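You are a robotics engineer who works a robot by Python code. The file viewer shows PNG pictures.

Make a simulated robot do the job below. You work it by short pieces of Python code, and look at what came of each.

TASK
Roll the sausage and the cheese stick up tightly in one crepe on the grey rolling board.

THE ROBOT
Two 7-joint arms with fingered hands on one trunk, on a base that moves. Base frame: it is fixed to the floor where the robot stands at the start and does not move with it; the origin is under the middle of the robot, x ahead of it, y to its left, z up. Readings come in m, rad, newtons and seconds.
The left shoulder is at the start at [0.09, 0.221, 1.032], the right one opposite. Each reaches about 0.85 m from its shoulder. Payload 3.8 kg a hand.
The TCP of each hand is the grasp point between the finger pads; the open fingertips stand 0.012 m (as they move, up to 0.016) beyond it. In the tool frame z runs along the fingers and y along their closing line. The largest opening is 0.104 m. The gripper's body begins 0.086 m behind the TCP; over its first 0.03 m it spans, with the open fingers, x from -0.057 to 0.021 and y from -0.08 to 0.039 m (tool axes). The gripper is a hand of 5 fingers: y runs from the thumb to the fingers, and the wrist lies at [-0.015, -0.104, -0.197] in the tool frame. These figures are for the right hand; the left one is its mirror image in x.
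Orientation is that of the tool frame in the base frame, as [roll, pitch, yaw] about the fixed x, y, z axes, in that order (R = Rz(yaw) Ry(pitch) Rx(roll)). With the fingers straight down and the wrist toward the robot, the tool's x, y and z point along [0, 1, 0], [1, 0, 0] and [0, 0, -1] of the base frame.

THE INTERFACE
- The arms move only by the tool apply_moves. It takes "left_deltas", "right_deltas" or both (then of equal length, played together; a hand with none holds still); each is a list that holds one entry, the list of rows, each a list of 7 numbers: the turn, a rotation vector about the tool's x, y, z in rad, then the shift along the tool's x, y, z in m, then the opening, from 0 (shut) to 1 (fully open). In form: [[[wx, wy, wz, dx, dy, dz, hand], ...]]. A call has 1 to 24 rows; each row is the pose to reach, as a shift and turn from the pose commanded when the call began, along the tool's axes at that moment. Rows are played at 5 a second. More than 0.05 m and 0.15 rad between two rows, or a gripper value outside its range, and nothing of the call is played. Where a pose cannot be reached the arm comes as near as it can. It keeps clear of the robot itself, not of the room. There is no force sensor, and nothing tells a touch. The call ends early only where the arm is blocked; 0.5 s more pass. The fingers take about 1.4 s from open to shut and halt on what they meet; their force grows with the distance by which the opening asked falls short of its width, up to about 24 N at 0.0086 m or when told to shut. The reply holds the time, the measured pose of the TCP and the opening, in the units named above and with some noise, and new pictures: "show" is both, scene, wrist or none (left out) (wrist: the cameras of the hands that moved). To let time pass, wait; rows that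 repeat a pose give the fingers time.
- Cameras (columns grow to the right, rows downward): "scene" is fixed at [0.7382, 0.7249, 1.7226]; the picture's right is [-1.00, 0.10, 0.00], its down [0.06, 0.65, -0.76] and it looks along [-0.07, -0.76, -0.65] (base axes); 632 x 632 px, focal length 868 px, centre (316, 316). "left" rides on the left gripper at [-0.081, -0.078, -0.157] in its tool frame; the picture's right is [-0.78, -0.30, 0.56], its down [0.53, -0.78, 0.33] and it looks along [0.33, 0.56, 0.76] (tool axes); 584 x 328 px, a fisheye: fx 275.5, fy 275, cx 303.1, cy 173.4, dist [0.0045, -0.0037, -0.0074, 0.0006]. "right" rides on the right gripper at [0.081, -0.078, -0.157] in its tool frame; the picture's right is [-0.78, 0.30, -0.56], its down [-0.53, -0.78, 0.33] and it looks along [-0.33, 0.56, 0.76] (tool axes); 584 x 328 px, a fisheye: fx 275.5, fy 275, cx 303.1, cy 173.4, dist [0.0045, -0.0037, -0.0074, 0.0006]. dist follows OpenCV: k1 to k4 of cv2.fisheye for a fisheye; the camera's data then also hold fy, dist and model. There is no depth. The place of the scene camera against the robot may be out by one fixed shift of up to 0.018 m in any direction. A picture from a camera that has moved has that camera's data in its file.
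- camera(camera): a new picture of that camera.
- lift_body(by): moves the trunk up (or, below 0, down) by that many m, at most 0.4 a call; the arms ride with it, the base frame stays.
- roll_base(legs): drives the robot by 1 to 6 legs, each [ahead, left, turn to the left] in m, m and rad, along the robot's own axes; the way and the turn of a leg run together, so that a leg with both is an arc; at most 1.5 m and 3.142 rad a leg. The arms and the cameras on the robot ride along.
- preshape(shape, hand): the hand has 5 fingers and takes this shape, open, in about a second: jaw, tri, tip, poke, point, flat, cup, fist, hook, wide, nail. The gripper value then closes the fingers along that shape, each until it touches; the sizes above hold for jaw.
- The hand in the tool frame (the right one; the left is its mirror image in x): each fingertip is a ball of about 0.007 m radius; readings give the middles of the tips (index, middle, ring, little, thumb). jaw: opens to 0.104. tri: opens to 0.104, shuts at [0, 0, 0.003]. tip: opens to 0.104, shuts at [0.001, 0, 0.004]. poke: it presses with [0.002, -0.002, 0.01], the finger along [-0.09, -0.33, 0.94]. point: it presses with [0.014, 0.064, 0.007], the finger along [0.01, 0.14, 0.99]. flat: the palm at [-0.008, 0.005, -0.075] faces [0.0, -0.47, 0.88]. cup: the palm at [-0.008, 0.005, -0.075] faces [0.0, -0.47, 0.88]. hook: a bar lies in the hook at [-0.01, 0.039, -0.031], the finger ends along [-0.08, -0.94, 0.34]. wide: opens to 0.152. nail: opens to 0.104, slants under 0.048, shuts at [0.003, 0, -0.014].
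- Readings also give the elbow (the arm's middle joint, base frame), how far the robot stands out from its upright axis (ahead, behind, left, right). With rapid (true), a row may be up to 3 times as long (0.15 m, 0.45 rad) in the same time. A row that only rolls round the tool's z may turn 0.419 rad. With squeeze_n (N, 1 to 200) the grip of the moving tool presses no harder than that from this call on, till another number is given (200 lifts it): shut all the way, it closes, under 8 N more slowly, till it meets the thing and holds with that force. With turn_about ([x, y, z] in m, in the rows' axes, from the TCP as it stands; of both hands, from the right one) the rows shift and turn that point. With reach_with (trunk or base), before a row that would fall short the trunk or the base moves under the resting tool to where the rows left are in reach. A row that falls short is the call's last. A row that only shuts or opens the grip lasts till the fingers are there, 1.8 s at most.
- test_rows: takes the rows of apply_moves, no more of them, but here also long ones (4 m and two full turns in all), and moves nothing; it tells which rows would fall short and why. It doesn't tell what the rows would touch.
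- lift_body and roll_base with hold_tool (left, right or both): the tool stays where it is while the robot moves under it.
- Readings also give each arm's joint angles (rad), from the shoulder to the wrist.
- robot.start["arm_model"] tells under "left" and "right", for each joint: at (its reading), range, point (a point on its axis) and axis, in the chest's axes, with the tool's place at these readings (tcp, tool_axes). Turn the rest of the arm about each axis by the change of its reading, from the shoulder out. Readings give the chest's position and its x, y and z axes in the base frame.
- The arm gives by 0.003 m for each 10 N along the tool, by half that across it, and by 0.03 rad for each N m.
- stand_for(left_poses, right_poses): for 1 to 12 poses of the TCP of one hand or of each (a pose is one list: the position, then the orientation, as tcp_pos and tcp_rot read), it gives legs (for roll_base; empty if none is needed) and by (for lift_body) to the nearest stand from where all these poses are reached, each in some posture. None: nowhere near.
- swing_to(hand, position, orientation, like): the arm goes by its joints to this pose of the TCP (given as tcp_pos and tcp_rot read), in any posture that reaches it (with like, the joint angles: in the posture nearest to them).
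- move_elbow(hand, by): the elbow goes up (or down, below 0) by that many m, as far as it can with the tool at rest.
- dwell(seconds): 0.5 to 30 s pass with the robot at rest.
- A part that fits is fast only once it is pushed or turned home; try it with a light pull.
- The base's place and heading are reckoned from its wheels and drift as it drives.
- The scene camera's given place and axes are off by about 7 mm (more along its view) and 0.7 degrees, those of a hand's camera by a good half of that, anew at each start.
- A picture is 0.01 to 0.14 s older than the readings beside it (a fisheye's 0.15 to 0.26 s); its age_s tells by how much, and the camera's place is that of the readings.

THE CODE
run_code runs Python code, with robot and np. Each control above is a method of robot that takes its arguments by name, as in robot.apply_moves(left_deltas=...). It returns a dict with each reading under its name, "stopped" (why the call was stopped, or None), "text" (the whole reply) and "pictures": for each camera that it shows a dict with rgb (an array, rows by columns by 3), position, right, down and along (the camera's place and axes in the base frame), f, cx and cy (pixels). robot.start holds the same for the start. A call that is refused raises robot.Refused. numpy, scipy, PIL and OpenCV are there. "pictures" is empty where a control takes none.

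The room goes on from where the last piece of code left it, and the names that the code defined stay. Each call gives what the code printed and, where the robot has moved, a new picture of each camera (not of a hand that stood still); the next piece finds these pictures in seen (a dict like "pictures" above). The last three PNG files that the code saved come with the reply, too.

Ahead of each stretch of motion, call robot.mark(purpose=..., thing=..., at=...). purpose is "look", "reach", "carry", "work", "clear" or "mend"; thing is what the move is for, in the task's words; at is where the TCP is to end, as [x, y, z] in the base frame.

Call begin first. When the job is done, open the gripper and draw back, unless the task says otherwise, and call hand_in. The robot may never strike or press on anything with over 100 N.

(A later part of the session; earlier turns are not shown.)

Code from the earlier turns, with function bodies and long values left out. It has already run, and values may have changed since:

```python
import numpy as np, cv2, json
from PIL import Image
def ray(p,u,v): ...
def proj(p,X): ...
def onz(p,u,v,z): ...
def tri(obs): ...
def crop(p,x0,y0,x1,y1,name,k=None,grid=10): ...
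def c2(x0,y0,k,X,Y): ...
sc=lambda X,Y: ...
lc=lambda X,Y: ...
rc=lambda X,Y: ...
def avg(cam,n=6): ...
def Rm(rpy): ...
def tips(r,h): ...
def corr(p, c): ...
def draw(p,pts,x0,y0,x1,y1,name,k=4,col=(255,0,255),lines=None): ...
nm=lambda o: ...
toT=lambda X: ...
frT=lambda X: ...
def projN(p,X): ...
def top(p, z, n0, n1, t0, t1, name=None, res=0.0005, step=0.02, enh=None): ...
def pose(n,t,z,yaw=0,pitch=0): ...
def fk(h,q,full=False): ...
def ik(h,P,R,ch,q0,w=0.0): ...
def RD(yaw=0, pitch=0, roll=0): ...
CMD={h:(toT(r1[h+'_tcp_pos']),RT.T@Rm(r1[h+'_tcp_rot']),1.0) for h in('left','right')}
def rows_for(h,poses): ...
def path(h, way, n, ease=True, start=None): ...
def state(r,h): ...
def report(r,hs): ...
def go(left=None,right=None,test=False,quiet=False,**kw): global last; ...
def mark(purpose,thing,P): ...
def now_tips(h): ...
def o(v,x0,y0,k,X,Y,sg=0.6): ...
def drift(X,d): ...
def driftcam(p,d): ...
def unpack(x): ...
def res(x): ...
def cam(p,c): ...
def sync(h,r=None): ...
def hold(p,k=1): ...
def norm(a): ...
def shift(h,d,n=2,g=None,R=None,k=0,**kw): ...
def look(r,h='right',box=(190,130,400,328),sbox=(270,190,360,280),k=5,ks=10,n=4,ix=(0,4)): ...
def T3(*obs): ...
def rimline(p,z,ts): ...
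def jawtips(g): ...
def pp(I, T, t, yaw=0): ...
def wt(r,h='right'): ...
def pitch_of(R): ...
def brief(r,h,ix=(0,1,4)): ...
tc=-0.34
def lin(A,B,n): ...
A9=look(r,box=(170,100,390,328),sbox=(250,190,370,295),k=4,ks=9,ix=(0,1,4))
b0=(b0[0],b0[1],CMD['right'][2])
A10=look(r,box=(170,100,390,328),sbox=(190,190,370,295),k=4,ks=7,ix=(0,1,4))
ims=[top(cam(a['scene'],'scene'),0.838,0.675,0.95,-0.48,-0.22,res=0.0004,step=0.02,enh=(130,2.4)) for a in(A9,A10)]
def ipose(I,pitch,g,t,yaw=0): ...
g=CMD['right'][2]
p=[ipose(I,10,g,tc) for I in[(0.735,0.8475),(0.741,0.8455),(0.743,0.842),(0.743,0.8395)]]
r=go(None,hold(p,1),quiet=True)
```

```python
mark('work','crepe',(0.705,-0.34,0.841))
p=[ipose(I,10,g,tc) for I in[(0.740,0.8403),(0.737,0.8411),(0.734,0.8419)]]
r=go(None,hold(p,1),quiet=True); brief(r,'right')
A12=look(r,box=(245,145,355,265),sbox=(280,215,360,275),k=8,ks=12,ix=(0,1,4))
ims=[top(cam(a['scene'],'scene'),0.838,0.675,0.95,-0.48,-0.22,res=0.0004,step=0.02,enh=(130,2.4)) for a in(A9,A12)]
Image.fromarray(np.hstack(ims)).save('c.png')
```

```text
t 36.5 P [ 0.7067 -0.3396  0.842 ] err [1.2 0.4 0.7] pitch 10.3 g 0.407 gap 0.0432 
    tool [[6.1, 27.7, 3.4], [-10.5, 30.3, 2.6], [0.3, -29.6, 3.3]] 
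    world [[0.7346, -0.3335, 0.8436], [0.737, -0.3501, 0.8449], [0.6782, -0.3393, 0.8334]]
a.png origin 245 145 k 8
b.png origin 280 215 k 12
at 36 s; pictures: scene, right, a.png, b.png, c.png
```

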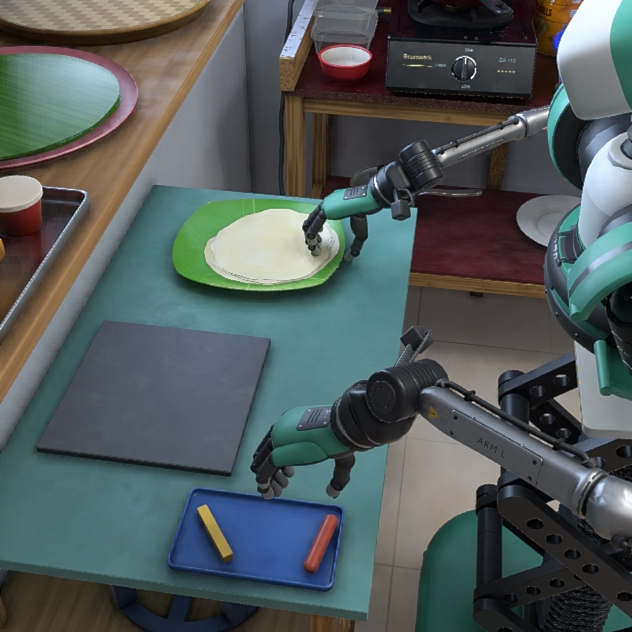

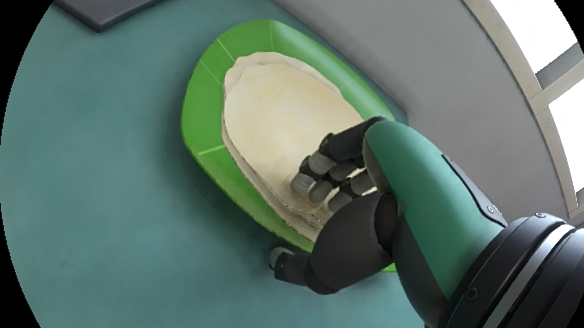

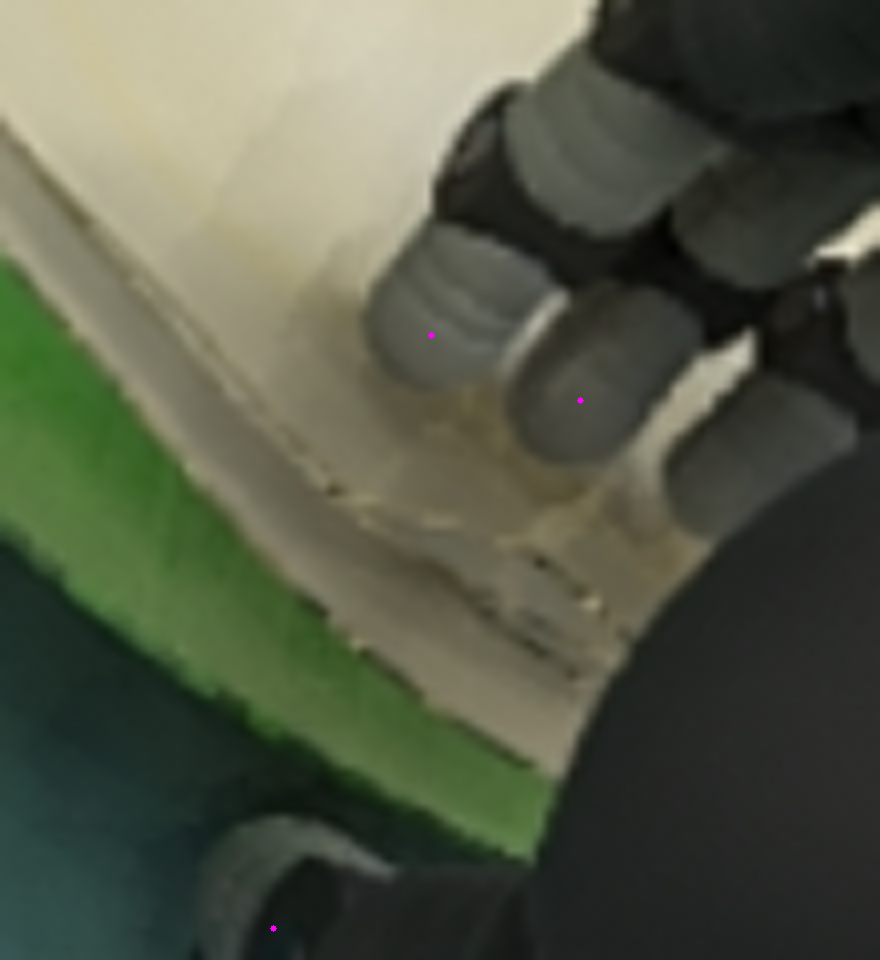

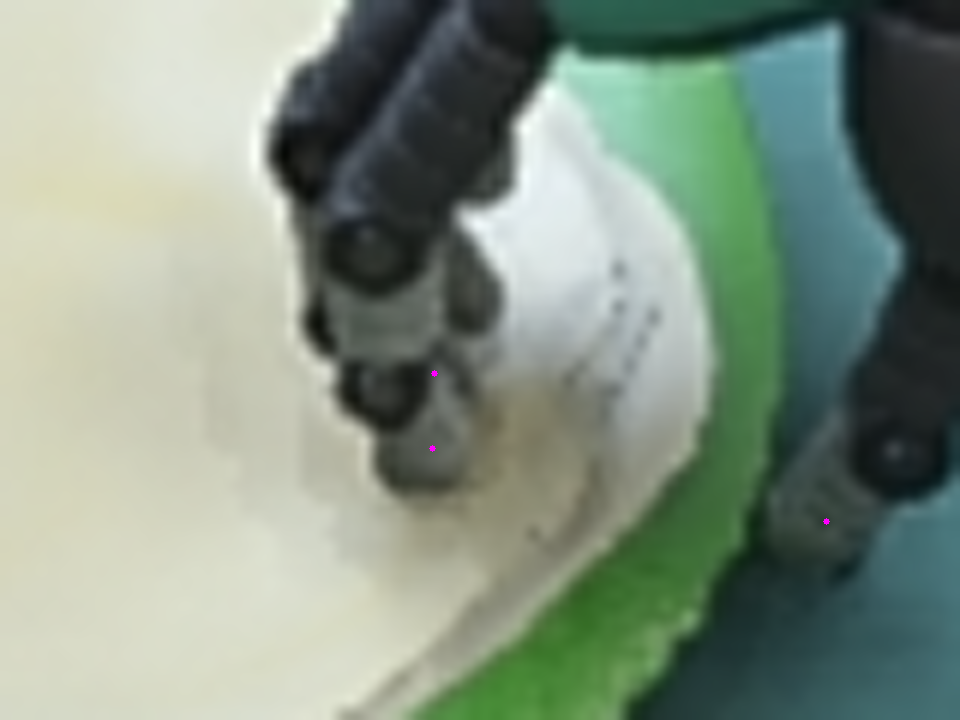

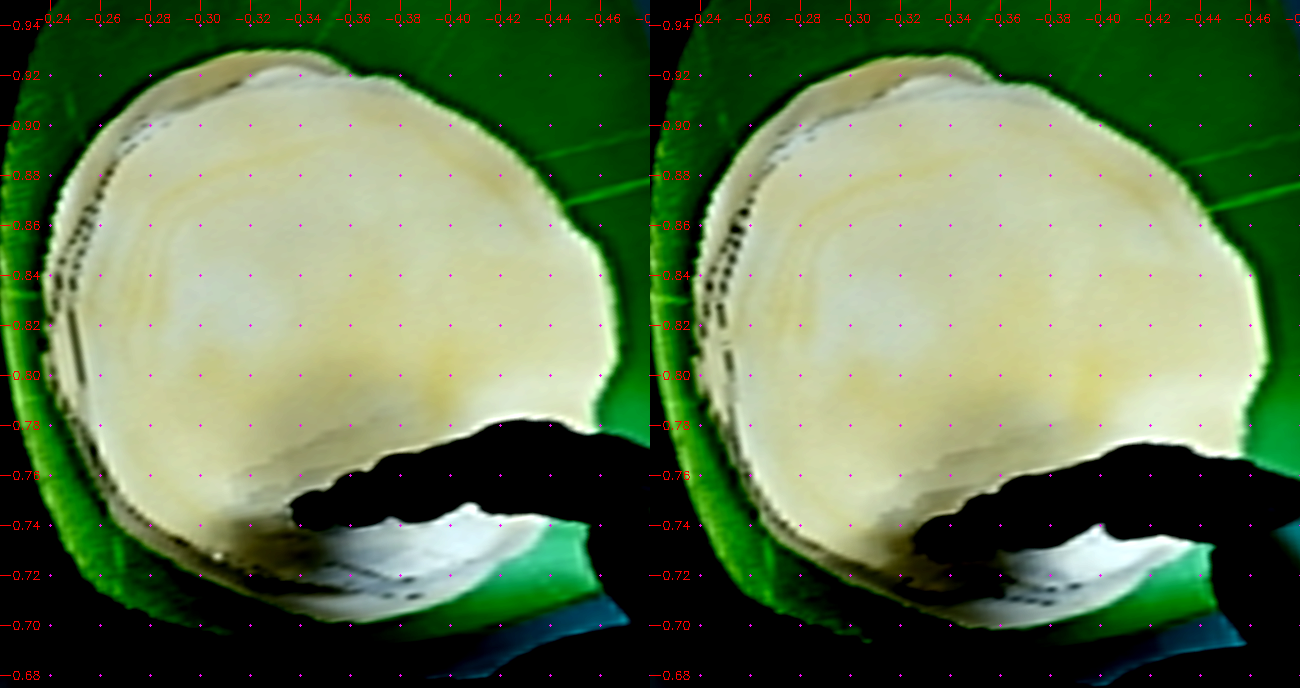

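```python
mark('work','crepe',(0.70,-0.34,0.844))
p=[ipose(I,10,g,tc) for I in[(0.7345,0.8433),(0.7315,0.8442),(0.7285,0.8451)]]
r=go(None,hold(p,1),quiet=True); brief(r,'right')
A13=look(r,box=(245,145,355,265),sbox=(280,215,360,275),k=8,ks=12,ix=(0,1,4))
ims=[top(cam(a['scene'],'scene'),0.838,0.675,0.95,-0.48,-0.22,res=0.0004,step=0.02,enh=(130,2.4)) for a in(A12,A13)]
Image.fromarray(np.hstack(ims)).save('c.png')
```

```text
t 37.8 P [ 0.6996 -0.3395  0.8438] err [-0.4  0.5 -0.7] pitch 10.1 g 0.407 gap 0.0426 
    tool [[5.6, 28.1, 4.2], [-11.1, 27.3, 4.8], [0.3, -29.6, 3.3]] 
    world [[0.728, -0.3339, 0.8446], [0.7273, -0.3506, 0.8438], [0.671, -0.3391, 0.8354]]
a.png origin 245 145 k 8
b.png origin 280 215 k 12
at 38 s; pictures: scene, right, a.png, b.png, c.png
```

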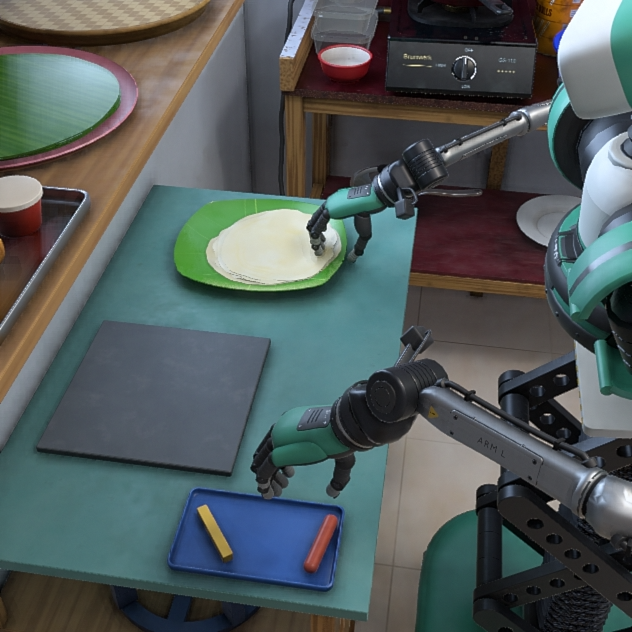

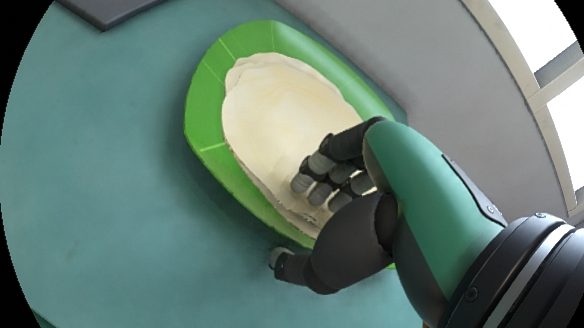

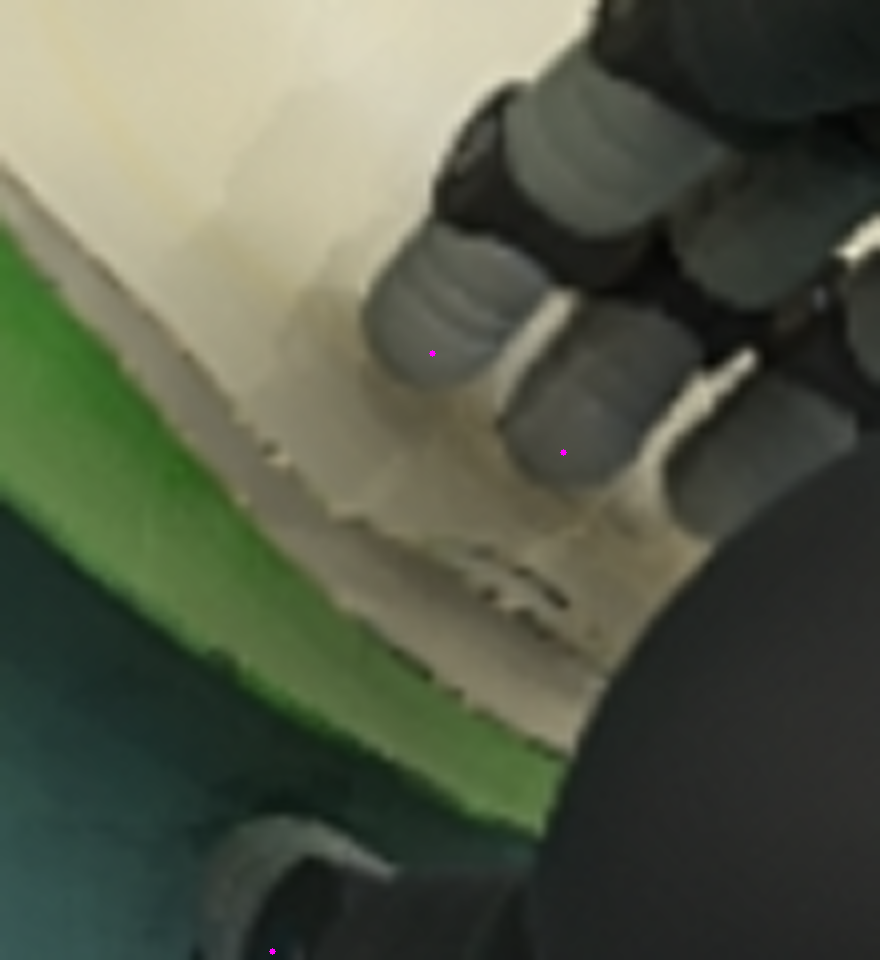

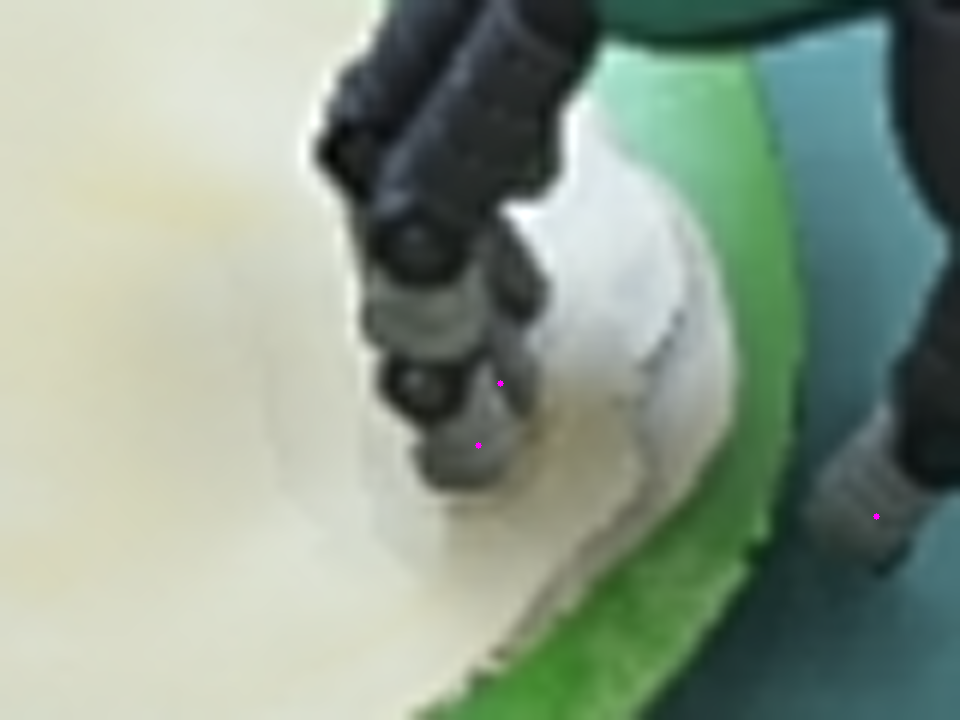

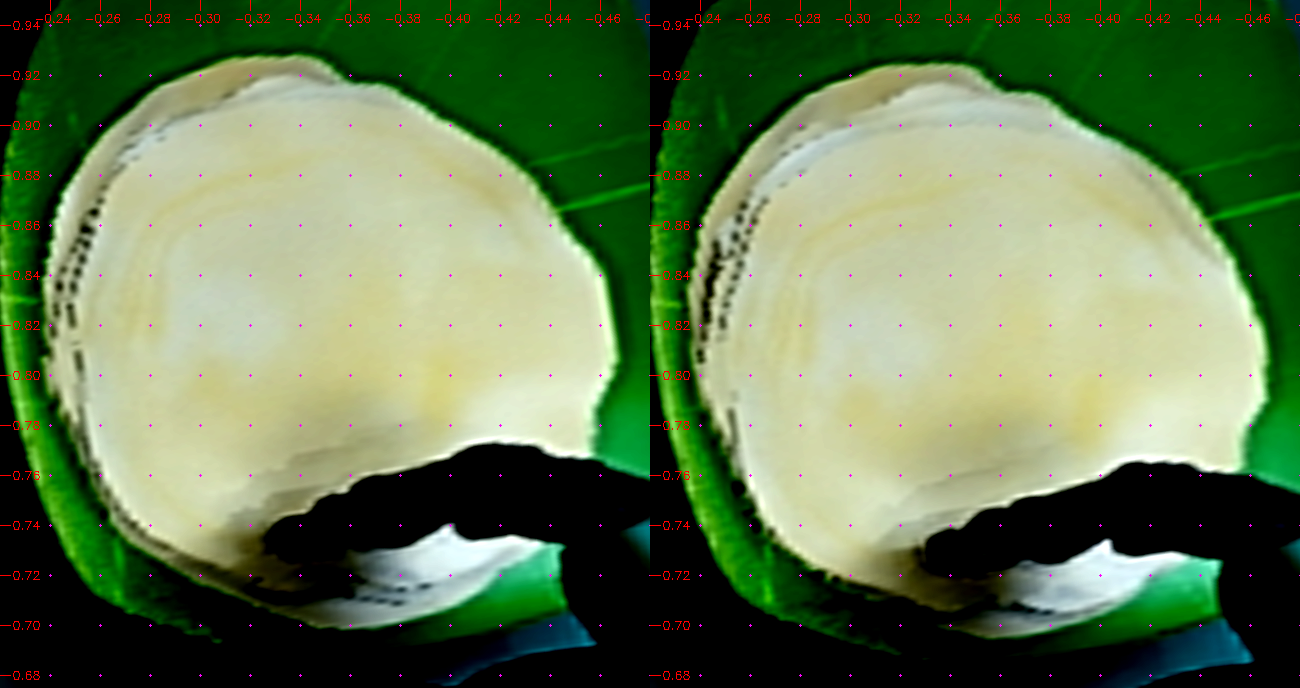

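```python
mark('work','crepe',(0.688,-0.34,0.847))
p=[ipose(I,10,g,tc) for I in[(0.7255,0.8452),(0.7225,0.8460),(0.7195,0.8468),(0.7165,0.8476)]]
r=go(None,hold(p,1),quiet=True); brief(r,'right')
A14=look(r,box=(245,145,355,265),sbox=(280,215,360,275),k=8,ks=12,ix=(0,1,4))
ims=[top(cam(a['scene'],'scene'),0.838,0.665,0.95,-0.48,-0.22,res=0.0004,step=0.02,enh=(130,2.4)) for a in(A13,A14)]
Image.fromarray(np.hstack(ims)).save('c.png')
```

```text
t 39.1 P [ 0.6887 -0.3381  0.8474] err [0.7 1.9 0.4] pitch 10.2 g 0.407 gap 0.0431 
    tool [[6.3, 28.9, 4.0], [-10.9, 29.2, 3.9], [0.3, -29.6, 3.3]] 
    world [[0.7179, -0.3318, 0.8486], [0.7182, -0.349, 0.8487], [0.6602, -0.3378, 0.8389]]
a.png origin 245 145 k 8
b.png origin 280 215 k 12
at 39 s; pictures: scene, right, a.png, b.png, c.png
```

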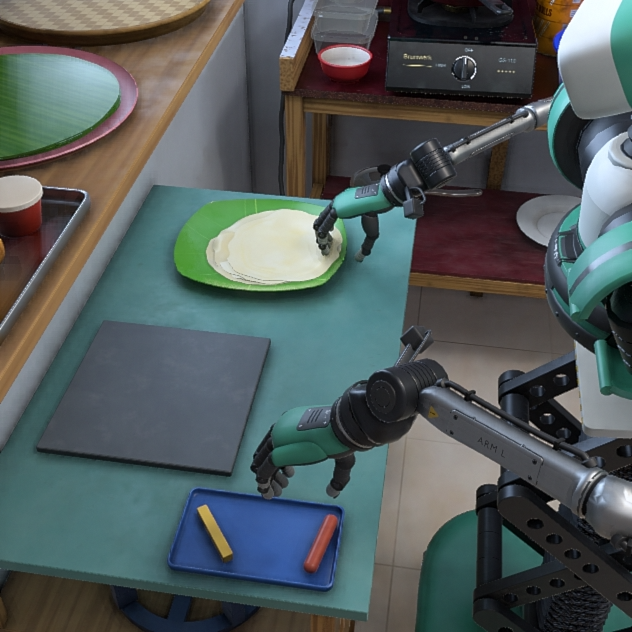

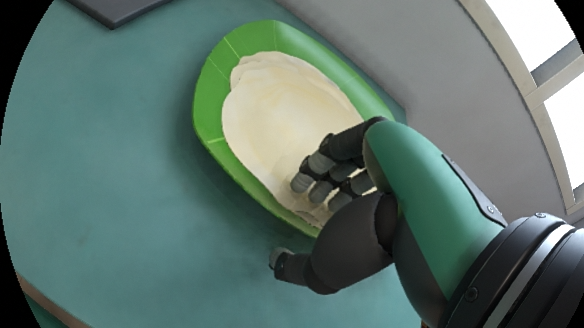

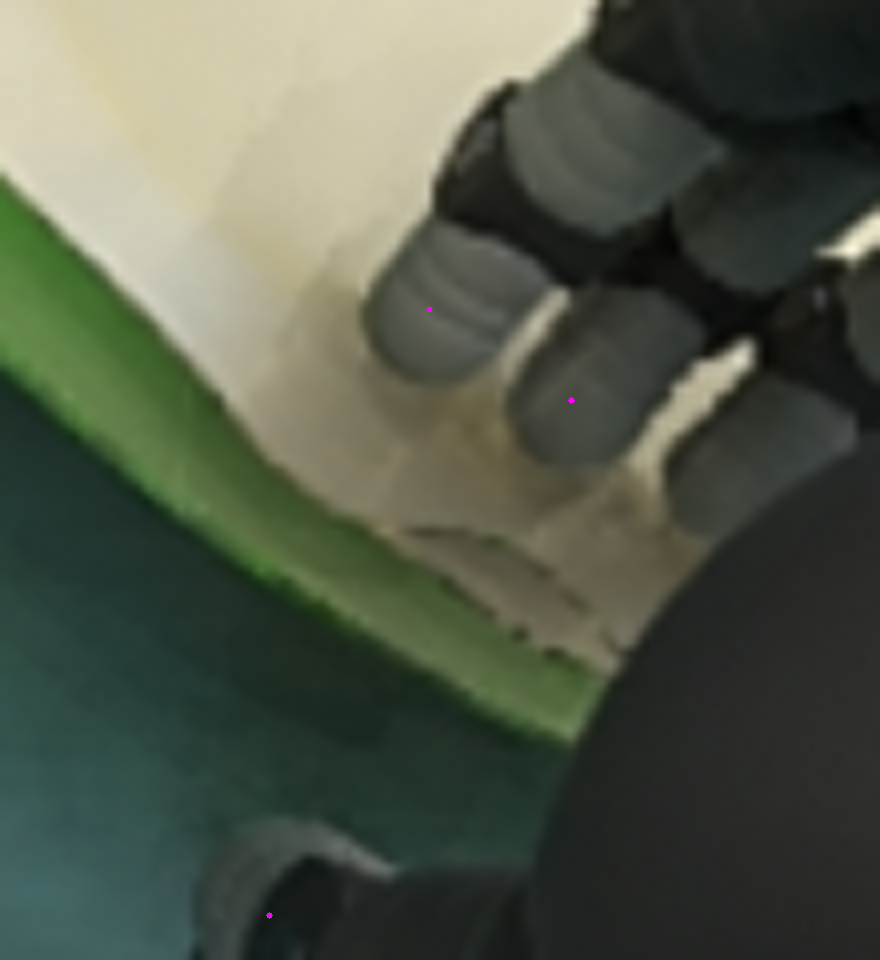

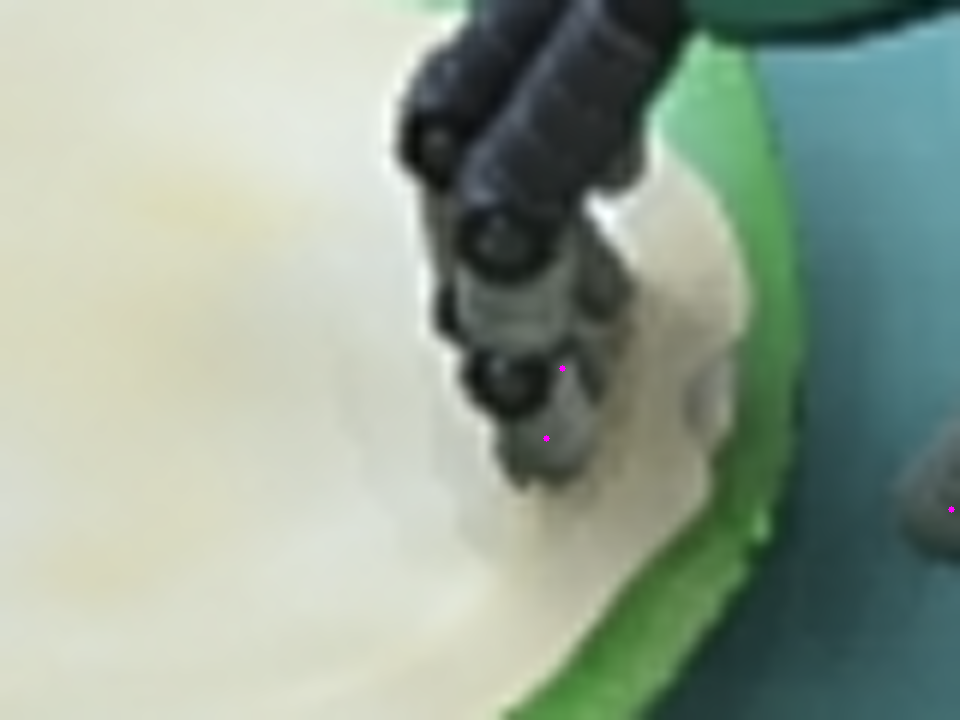

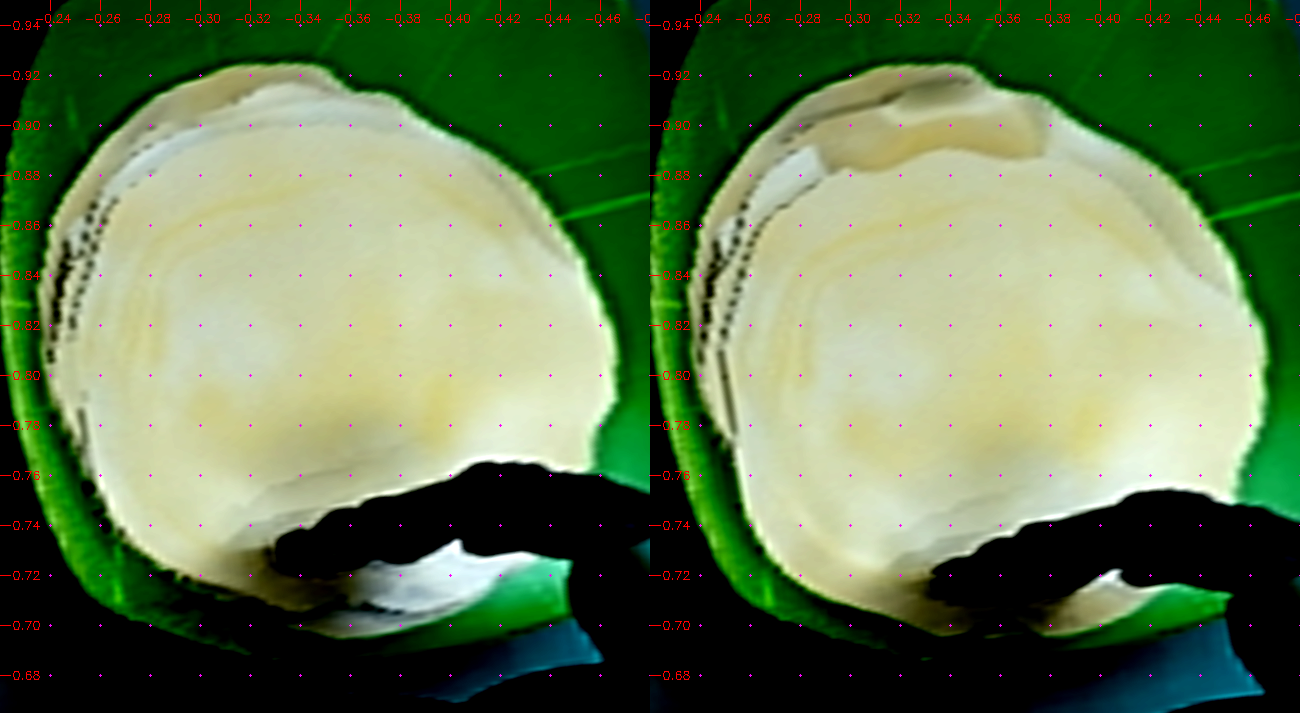

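```python
mark('work','crepe',(0.69,-0.34,0.845))
p=[pp(I,T,tc) for I,T in[((0.7145,0.8483),(0.6625,0.8365)),((0.7125,0.8488),(0.6660,0.8355)),((0.7105,0.8488),(0.6690,0.8345)),((0.7085,0.8486),(0.6715,0.834)),((0.7060,0.8483),(0.6735,0.8335)),((0.7030,0.8483),(0.6745,0.8335))]]
print([(round(pitch_of(R),1),round(g_,3)) for P,R,g_ in p])
r=go(None,hold(p,2),quiet=True); brief(r,'right')
A15=look(r,box=(235,145,355,275),sbox=(290,215,370,275),k=7,ks=12,ix=(0,1,4))
ims=[top(cam(a['scene'],'scene'),0.838,0.665,0.95,-0.48,-0.22,res=0.0004,step=0.02,enh=(130,2.4)) for a in(A14,A15)]
Image.fromarray(np.hstack(ims)).save('c.png')
```

```text
[(np.float64(13.8), 0.373), (np.float64(17.0), 0.326), (np.float64(20.2), 0.283), (np.float64(22.8), 0.243), (np.float64(25.9), 0.204), (np.float64(29.0), 0.169)]
t 41.2 P [ 0.6864 -0.3385  0.8442] err [-0.6  1.5 -0.3] pitch 29.1 g 0.169 gap 0.0195 
    tool [[6.2, 17.0, 4.6], [-11.1, 18.7, 4.7], [0.0, -15.8, 1.1]] 
    world [[0.7035, -0.3323, 0.8485], [0.7051, -0.3496, 0.8492], [0.6732, -0.3384, 0.8356]]
a.png origin 235 145 k 7
b.png origin 290 215 k 12
at 42 s; pictures: scene, right, a.png, b.png, c.png
```

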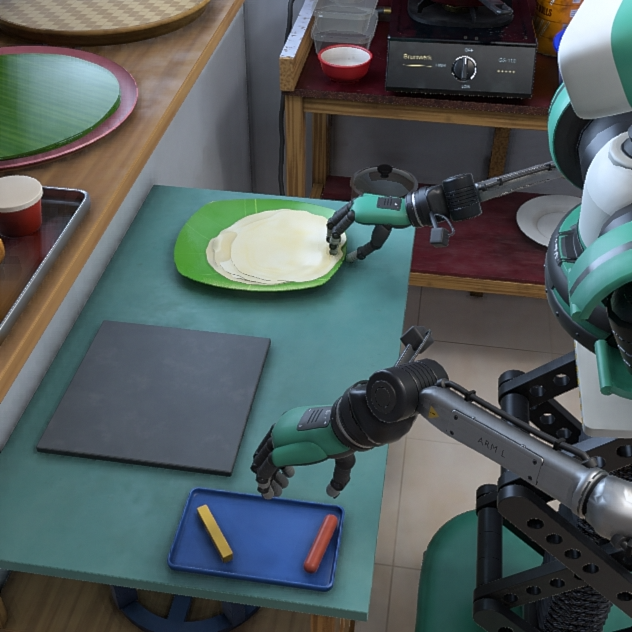

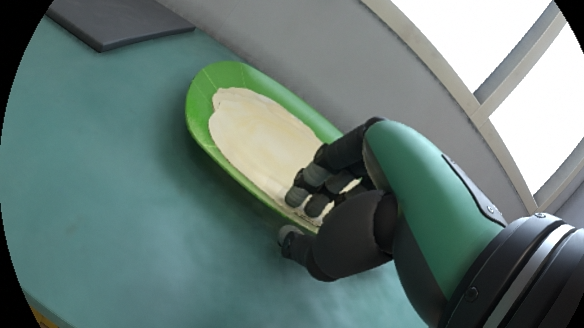

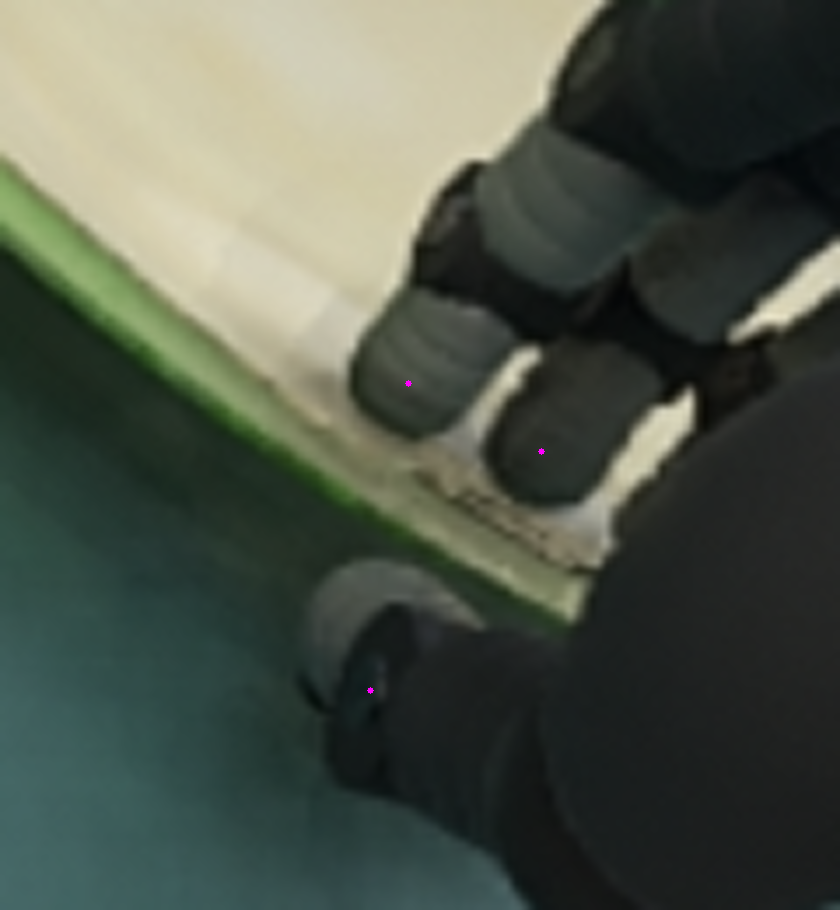

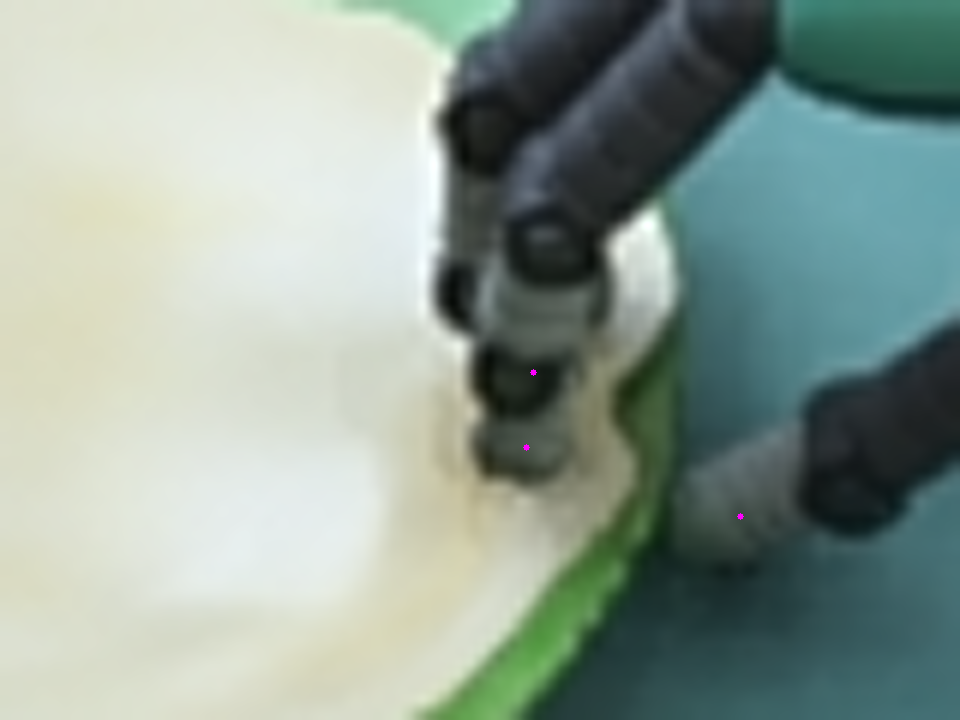

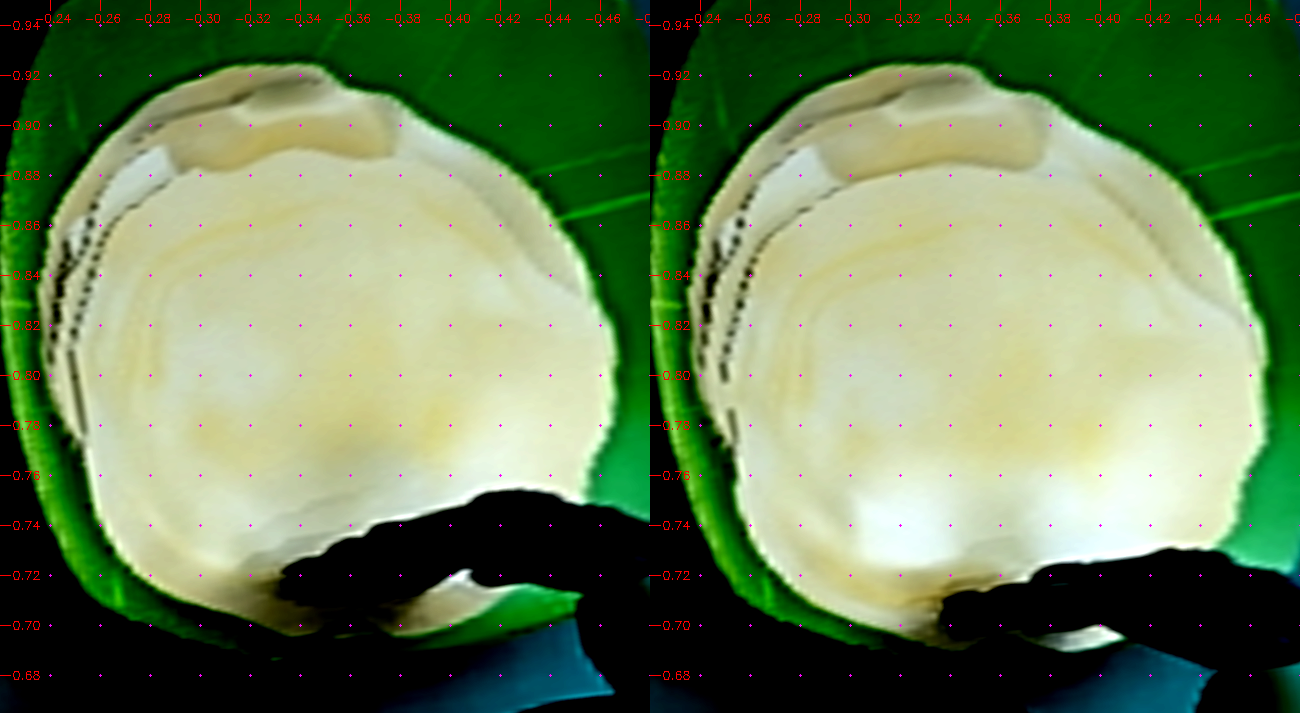

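```python
mark('work','crepe',(0.685,-0.34,0.845))
p=[pp(I,T,tc) for I,T in[((0.7040,0.8520),(0.6735,0.8335)),((0.7110,0.8530),(0.6735,0.8335)),((0.7175,0.8510),(0.6735,0.833))]]
P,R,g_=pp((0.7185,0.8472),(0.6735,0.8325),tc); p+=[(P,R,p[-1][2])]*2
p+=[pp(I,T,tc) for I,T in[((0.7145,0.8481),(0.6735,0.833)),((0.7110,0.8485),(0.674,0.8335)),((0.7072,0.8481),(0.674,0.8335)),((0.7034,0.8480),(0.674,0.8335)),((0.6993,0.8484),(0.674,0.8338))]]
print([(round(pitch_of(R),1),round(g_,3)) for P,R,g_ in p])
r=go(None,hold(p,2),quiet=True); brief(r,'right')
A16=look(r,box=(235,145,355,275),sbox=(290,215,370,275),k=7,ks=12,ix=(0,1,4))
ims=[top(cam(a['scene'],'scene'),0.838,0.665,0.95,-0.48,-0.22,res=0.0004,step=0.02,enh=(130,2.4)) for a in(A15,A16)]
Image.fromarray(np.hstack(ims)).save('c.png')
```

```text
[(np.float64(32.7), 0.204), (np.float64(28.7), 0.267), (np.float64(23.3), 0.318), (np.float64(19.2), 0.318), (np.float64(19.2), 0.318), (np.float64(21.4), 0.281), (np.float64(23.4), 0.244), (np.float64(25.2), 0.209), (np.float64(27.8), 0.176), (np.float64(31.8), 0.141)]
t 44.5 P [ 0.6848 -0.338   0.8459] err [-0.   2.   1.3] pitch 31.8 g 0.141 gap 0.0159 
    tool [[6.0, 15.6, 4.4], [-10.9, 16.1, 4.5], [-0.2, -11.7, 1.4]] 
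    world [[0.7003, -0.3319, 0.8504], [0.7008, -0.3488, 0.8506], [0.6756, -0.3382, 0.8385]]
a.png origin 235 145 k 7
b.png origin 290 215 k 12
at 45 s; pictures: scene, a.png, b.png, c.png
```

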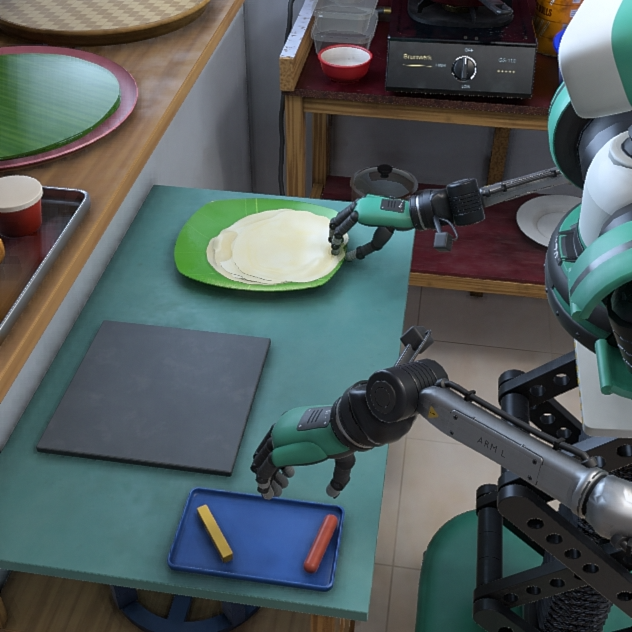

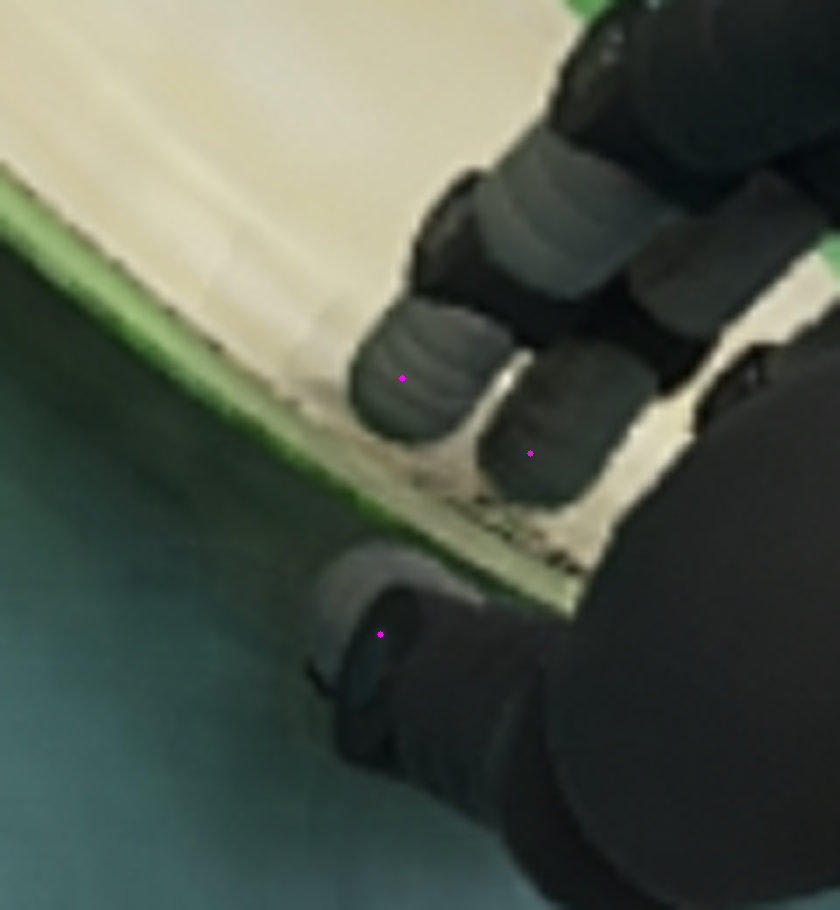

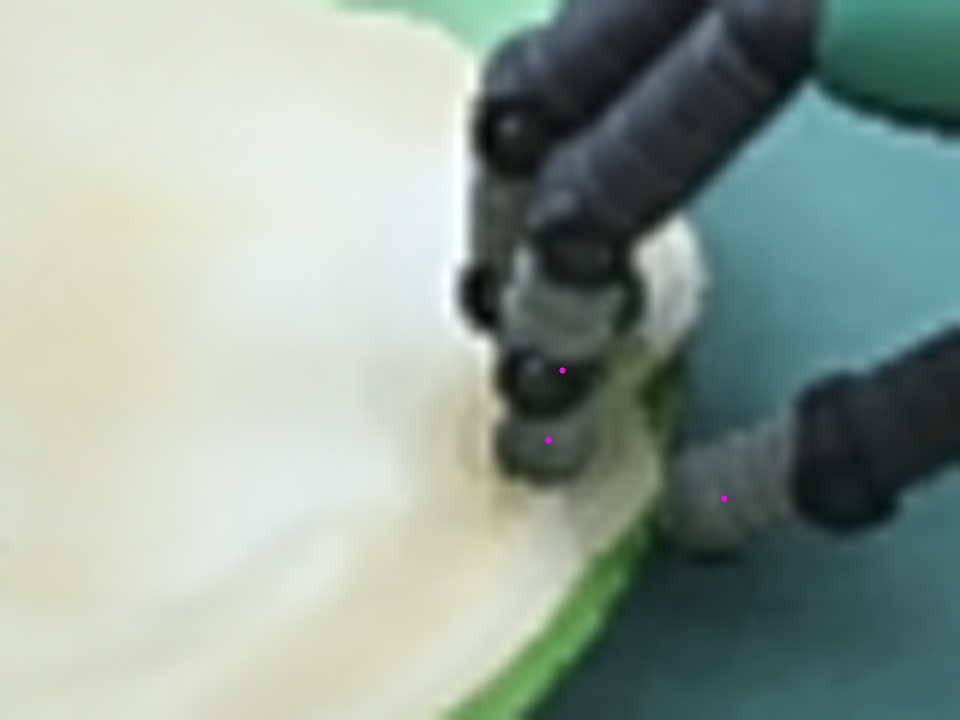

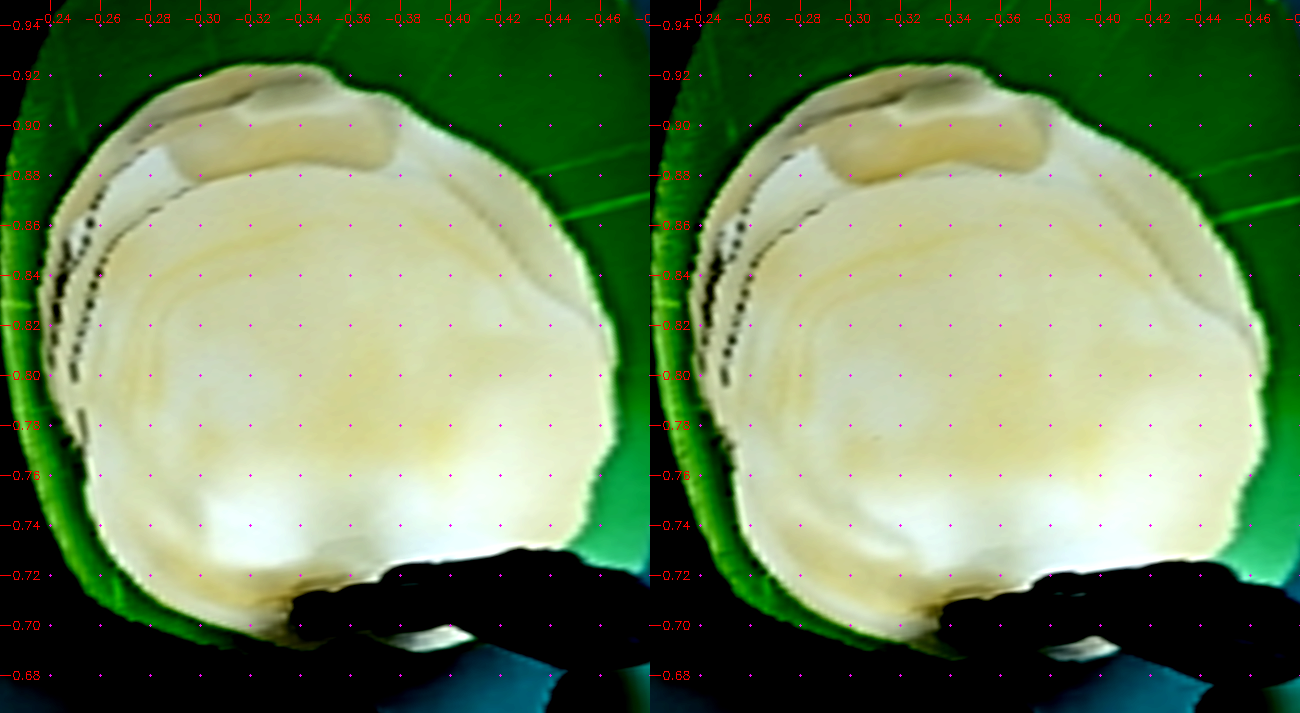

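```python
mark('work','crepe',(0.683,-0.34,0.846))
p=[pp(I,T,tc) for I,T in[((0.7020,0.8530),(0.6725,0.8340)),((0.7130,0.8550),(0.6725,0.8340)),((0.7240,0.8530),(0.6730,0.8340))]]
g=0.407
p+=[ipose((0.731,0.849),12,g,tc),ipose((0.7315,0.8455),11,g,tc),ipose((0.7315,0.8432),10.5,g,tc)]
r=go(None,hold(p,1),quiet=True); brief(r,'right')
p=[ipose(I,10.5,g,tc) for I in[(0.7285,0.8440),(0.7255,0.8448),(0.7225,0.8456),(0.7195,0.8464),(0.7165,0.8471),(0.7135,0.8476)]]
r=go(None,hold(p,1),quiet=True); brief(r,'right')
A17=look(r,box=(235,145,355,275),sbox=(290,215,375,275),k=7,ks=12,ix=(0,1,4))
ims=[top(cam(a['scene'],'scene'),0.838,0.655,0.95,-0.48,-0.22,res=0.0004,step=0.02,enh=(130,2.4)) for a in(A16,A17)]
Image.fromarray(np.hstack(ims)).save('c.png')
```

```text
Traceback (most recent call last):
  File "code42", line 6, in <module>
    r=go(None,hold(p,1),quiet=True); brief(r,'right')
  File "code13", line 39, in go
    t0=time.time(); r=robot.apply_moves(**a,**kw); last=r; LOG.append(r)
                      ~~~~~~~~~~~~~~~~~^^^^^^^^^^
Refused: row 4 steps farther than a row can; nothing moved
at 45 s; pictures: scene
```

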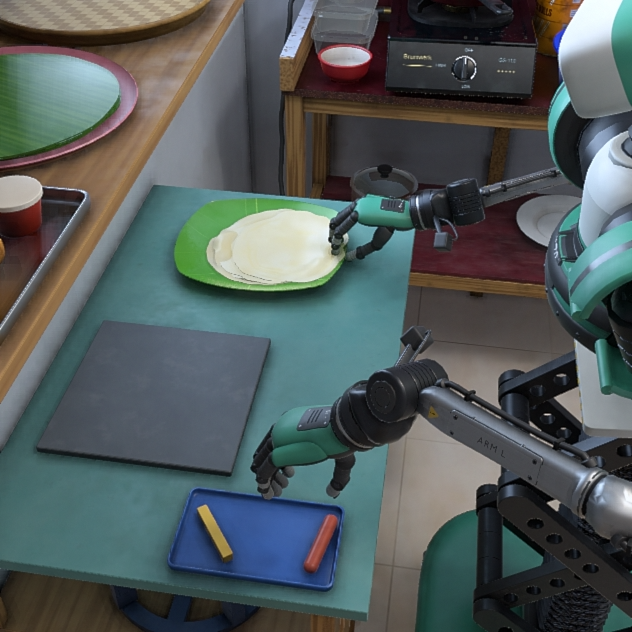

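```python
p=[pp(I,T,tc) for I,T in[((0.7020,0.8530),(0.6725,0.8340)),((0.7130,0.8550),(0.6725,0.8340)),((0.7230,0.8535),(0.6725,0.8340))]]
g=0.407
p+=[ipose((0.7295,0.850),17,g,tc),ipose((0.7315,0.8460),13,g,tc),ipose((0.7315,0.8432),11,g,tc)]
r=go(None,hold(p,1),quiet=True); brief(r,'right')
p=[ipose(I,11,g,tc) for I in[(0.7285,0.8440),(0.7255,0.8448),(0.7225,0.8456),(0.7195,0.8464),(0.7165,0.8471),(0.7135,0.8476)]]
r=go(None,hold(p,1),quiet=True); brief(r,'right')
A17=look(r,box=(235,145,355,275),sbox=(290,215,375,275),k=7,ks=12,ix=(0,1,4))
ims=[top(cam(a['scene'],'scene'),0.838,0.655,0.95,-0.48,-0.22,res=0.0004,step=0.02,enh=(130,2.4)) for a in(A16,A17)]
Image.fromarray(np.hstack(ims)).save('c.png')
```

```text
t 46.5 P [ 0.7031 -0.3398  0.842 ] err [ 0.1  0.2 -0.1] pitch 10.9 g 0.407 gap 0.0415 
    tool [[5.9, 27.6, 3.6], [-10.8, 27.7, 3.5], [0.1, -29.1, 3.1]] 
    world [[0.7309, -0.3341, 0.8437], [0.7309, -0.3508, 0.8438], [0.6751, -0.3396, 0.8334]]
t 48.5 P [ 0.6846 -0.338   0.8456] err [-0.4  2.  -0.9] pitch 10.9 g 0.407 gap 0.0418 
    tool [[5.9, 27.6, 3.6], [-11.2, 26.9, 4.3], [0.1, -29.1, 3.1]] 
    world [[0.7124, -0.3323, 0.8473], [0.7117, -0.3494, 0.8464], [0.6566, -0.3377, 0.837]]
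a.png origin 235 145 k 7
b.png origin 290 215 k 12
at 48 s; pictures: scene, right, a.png, b.png, c.png
```

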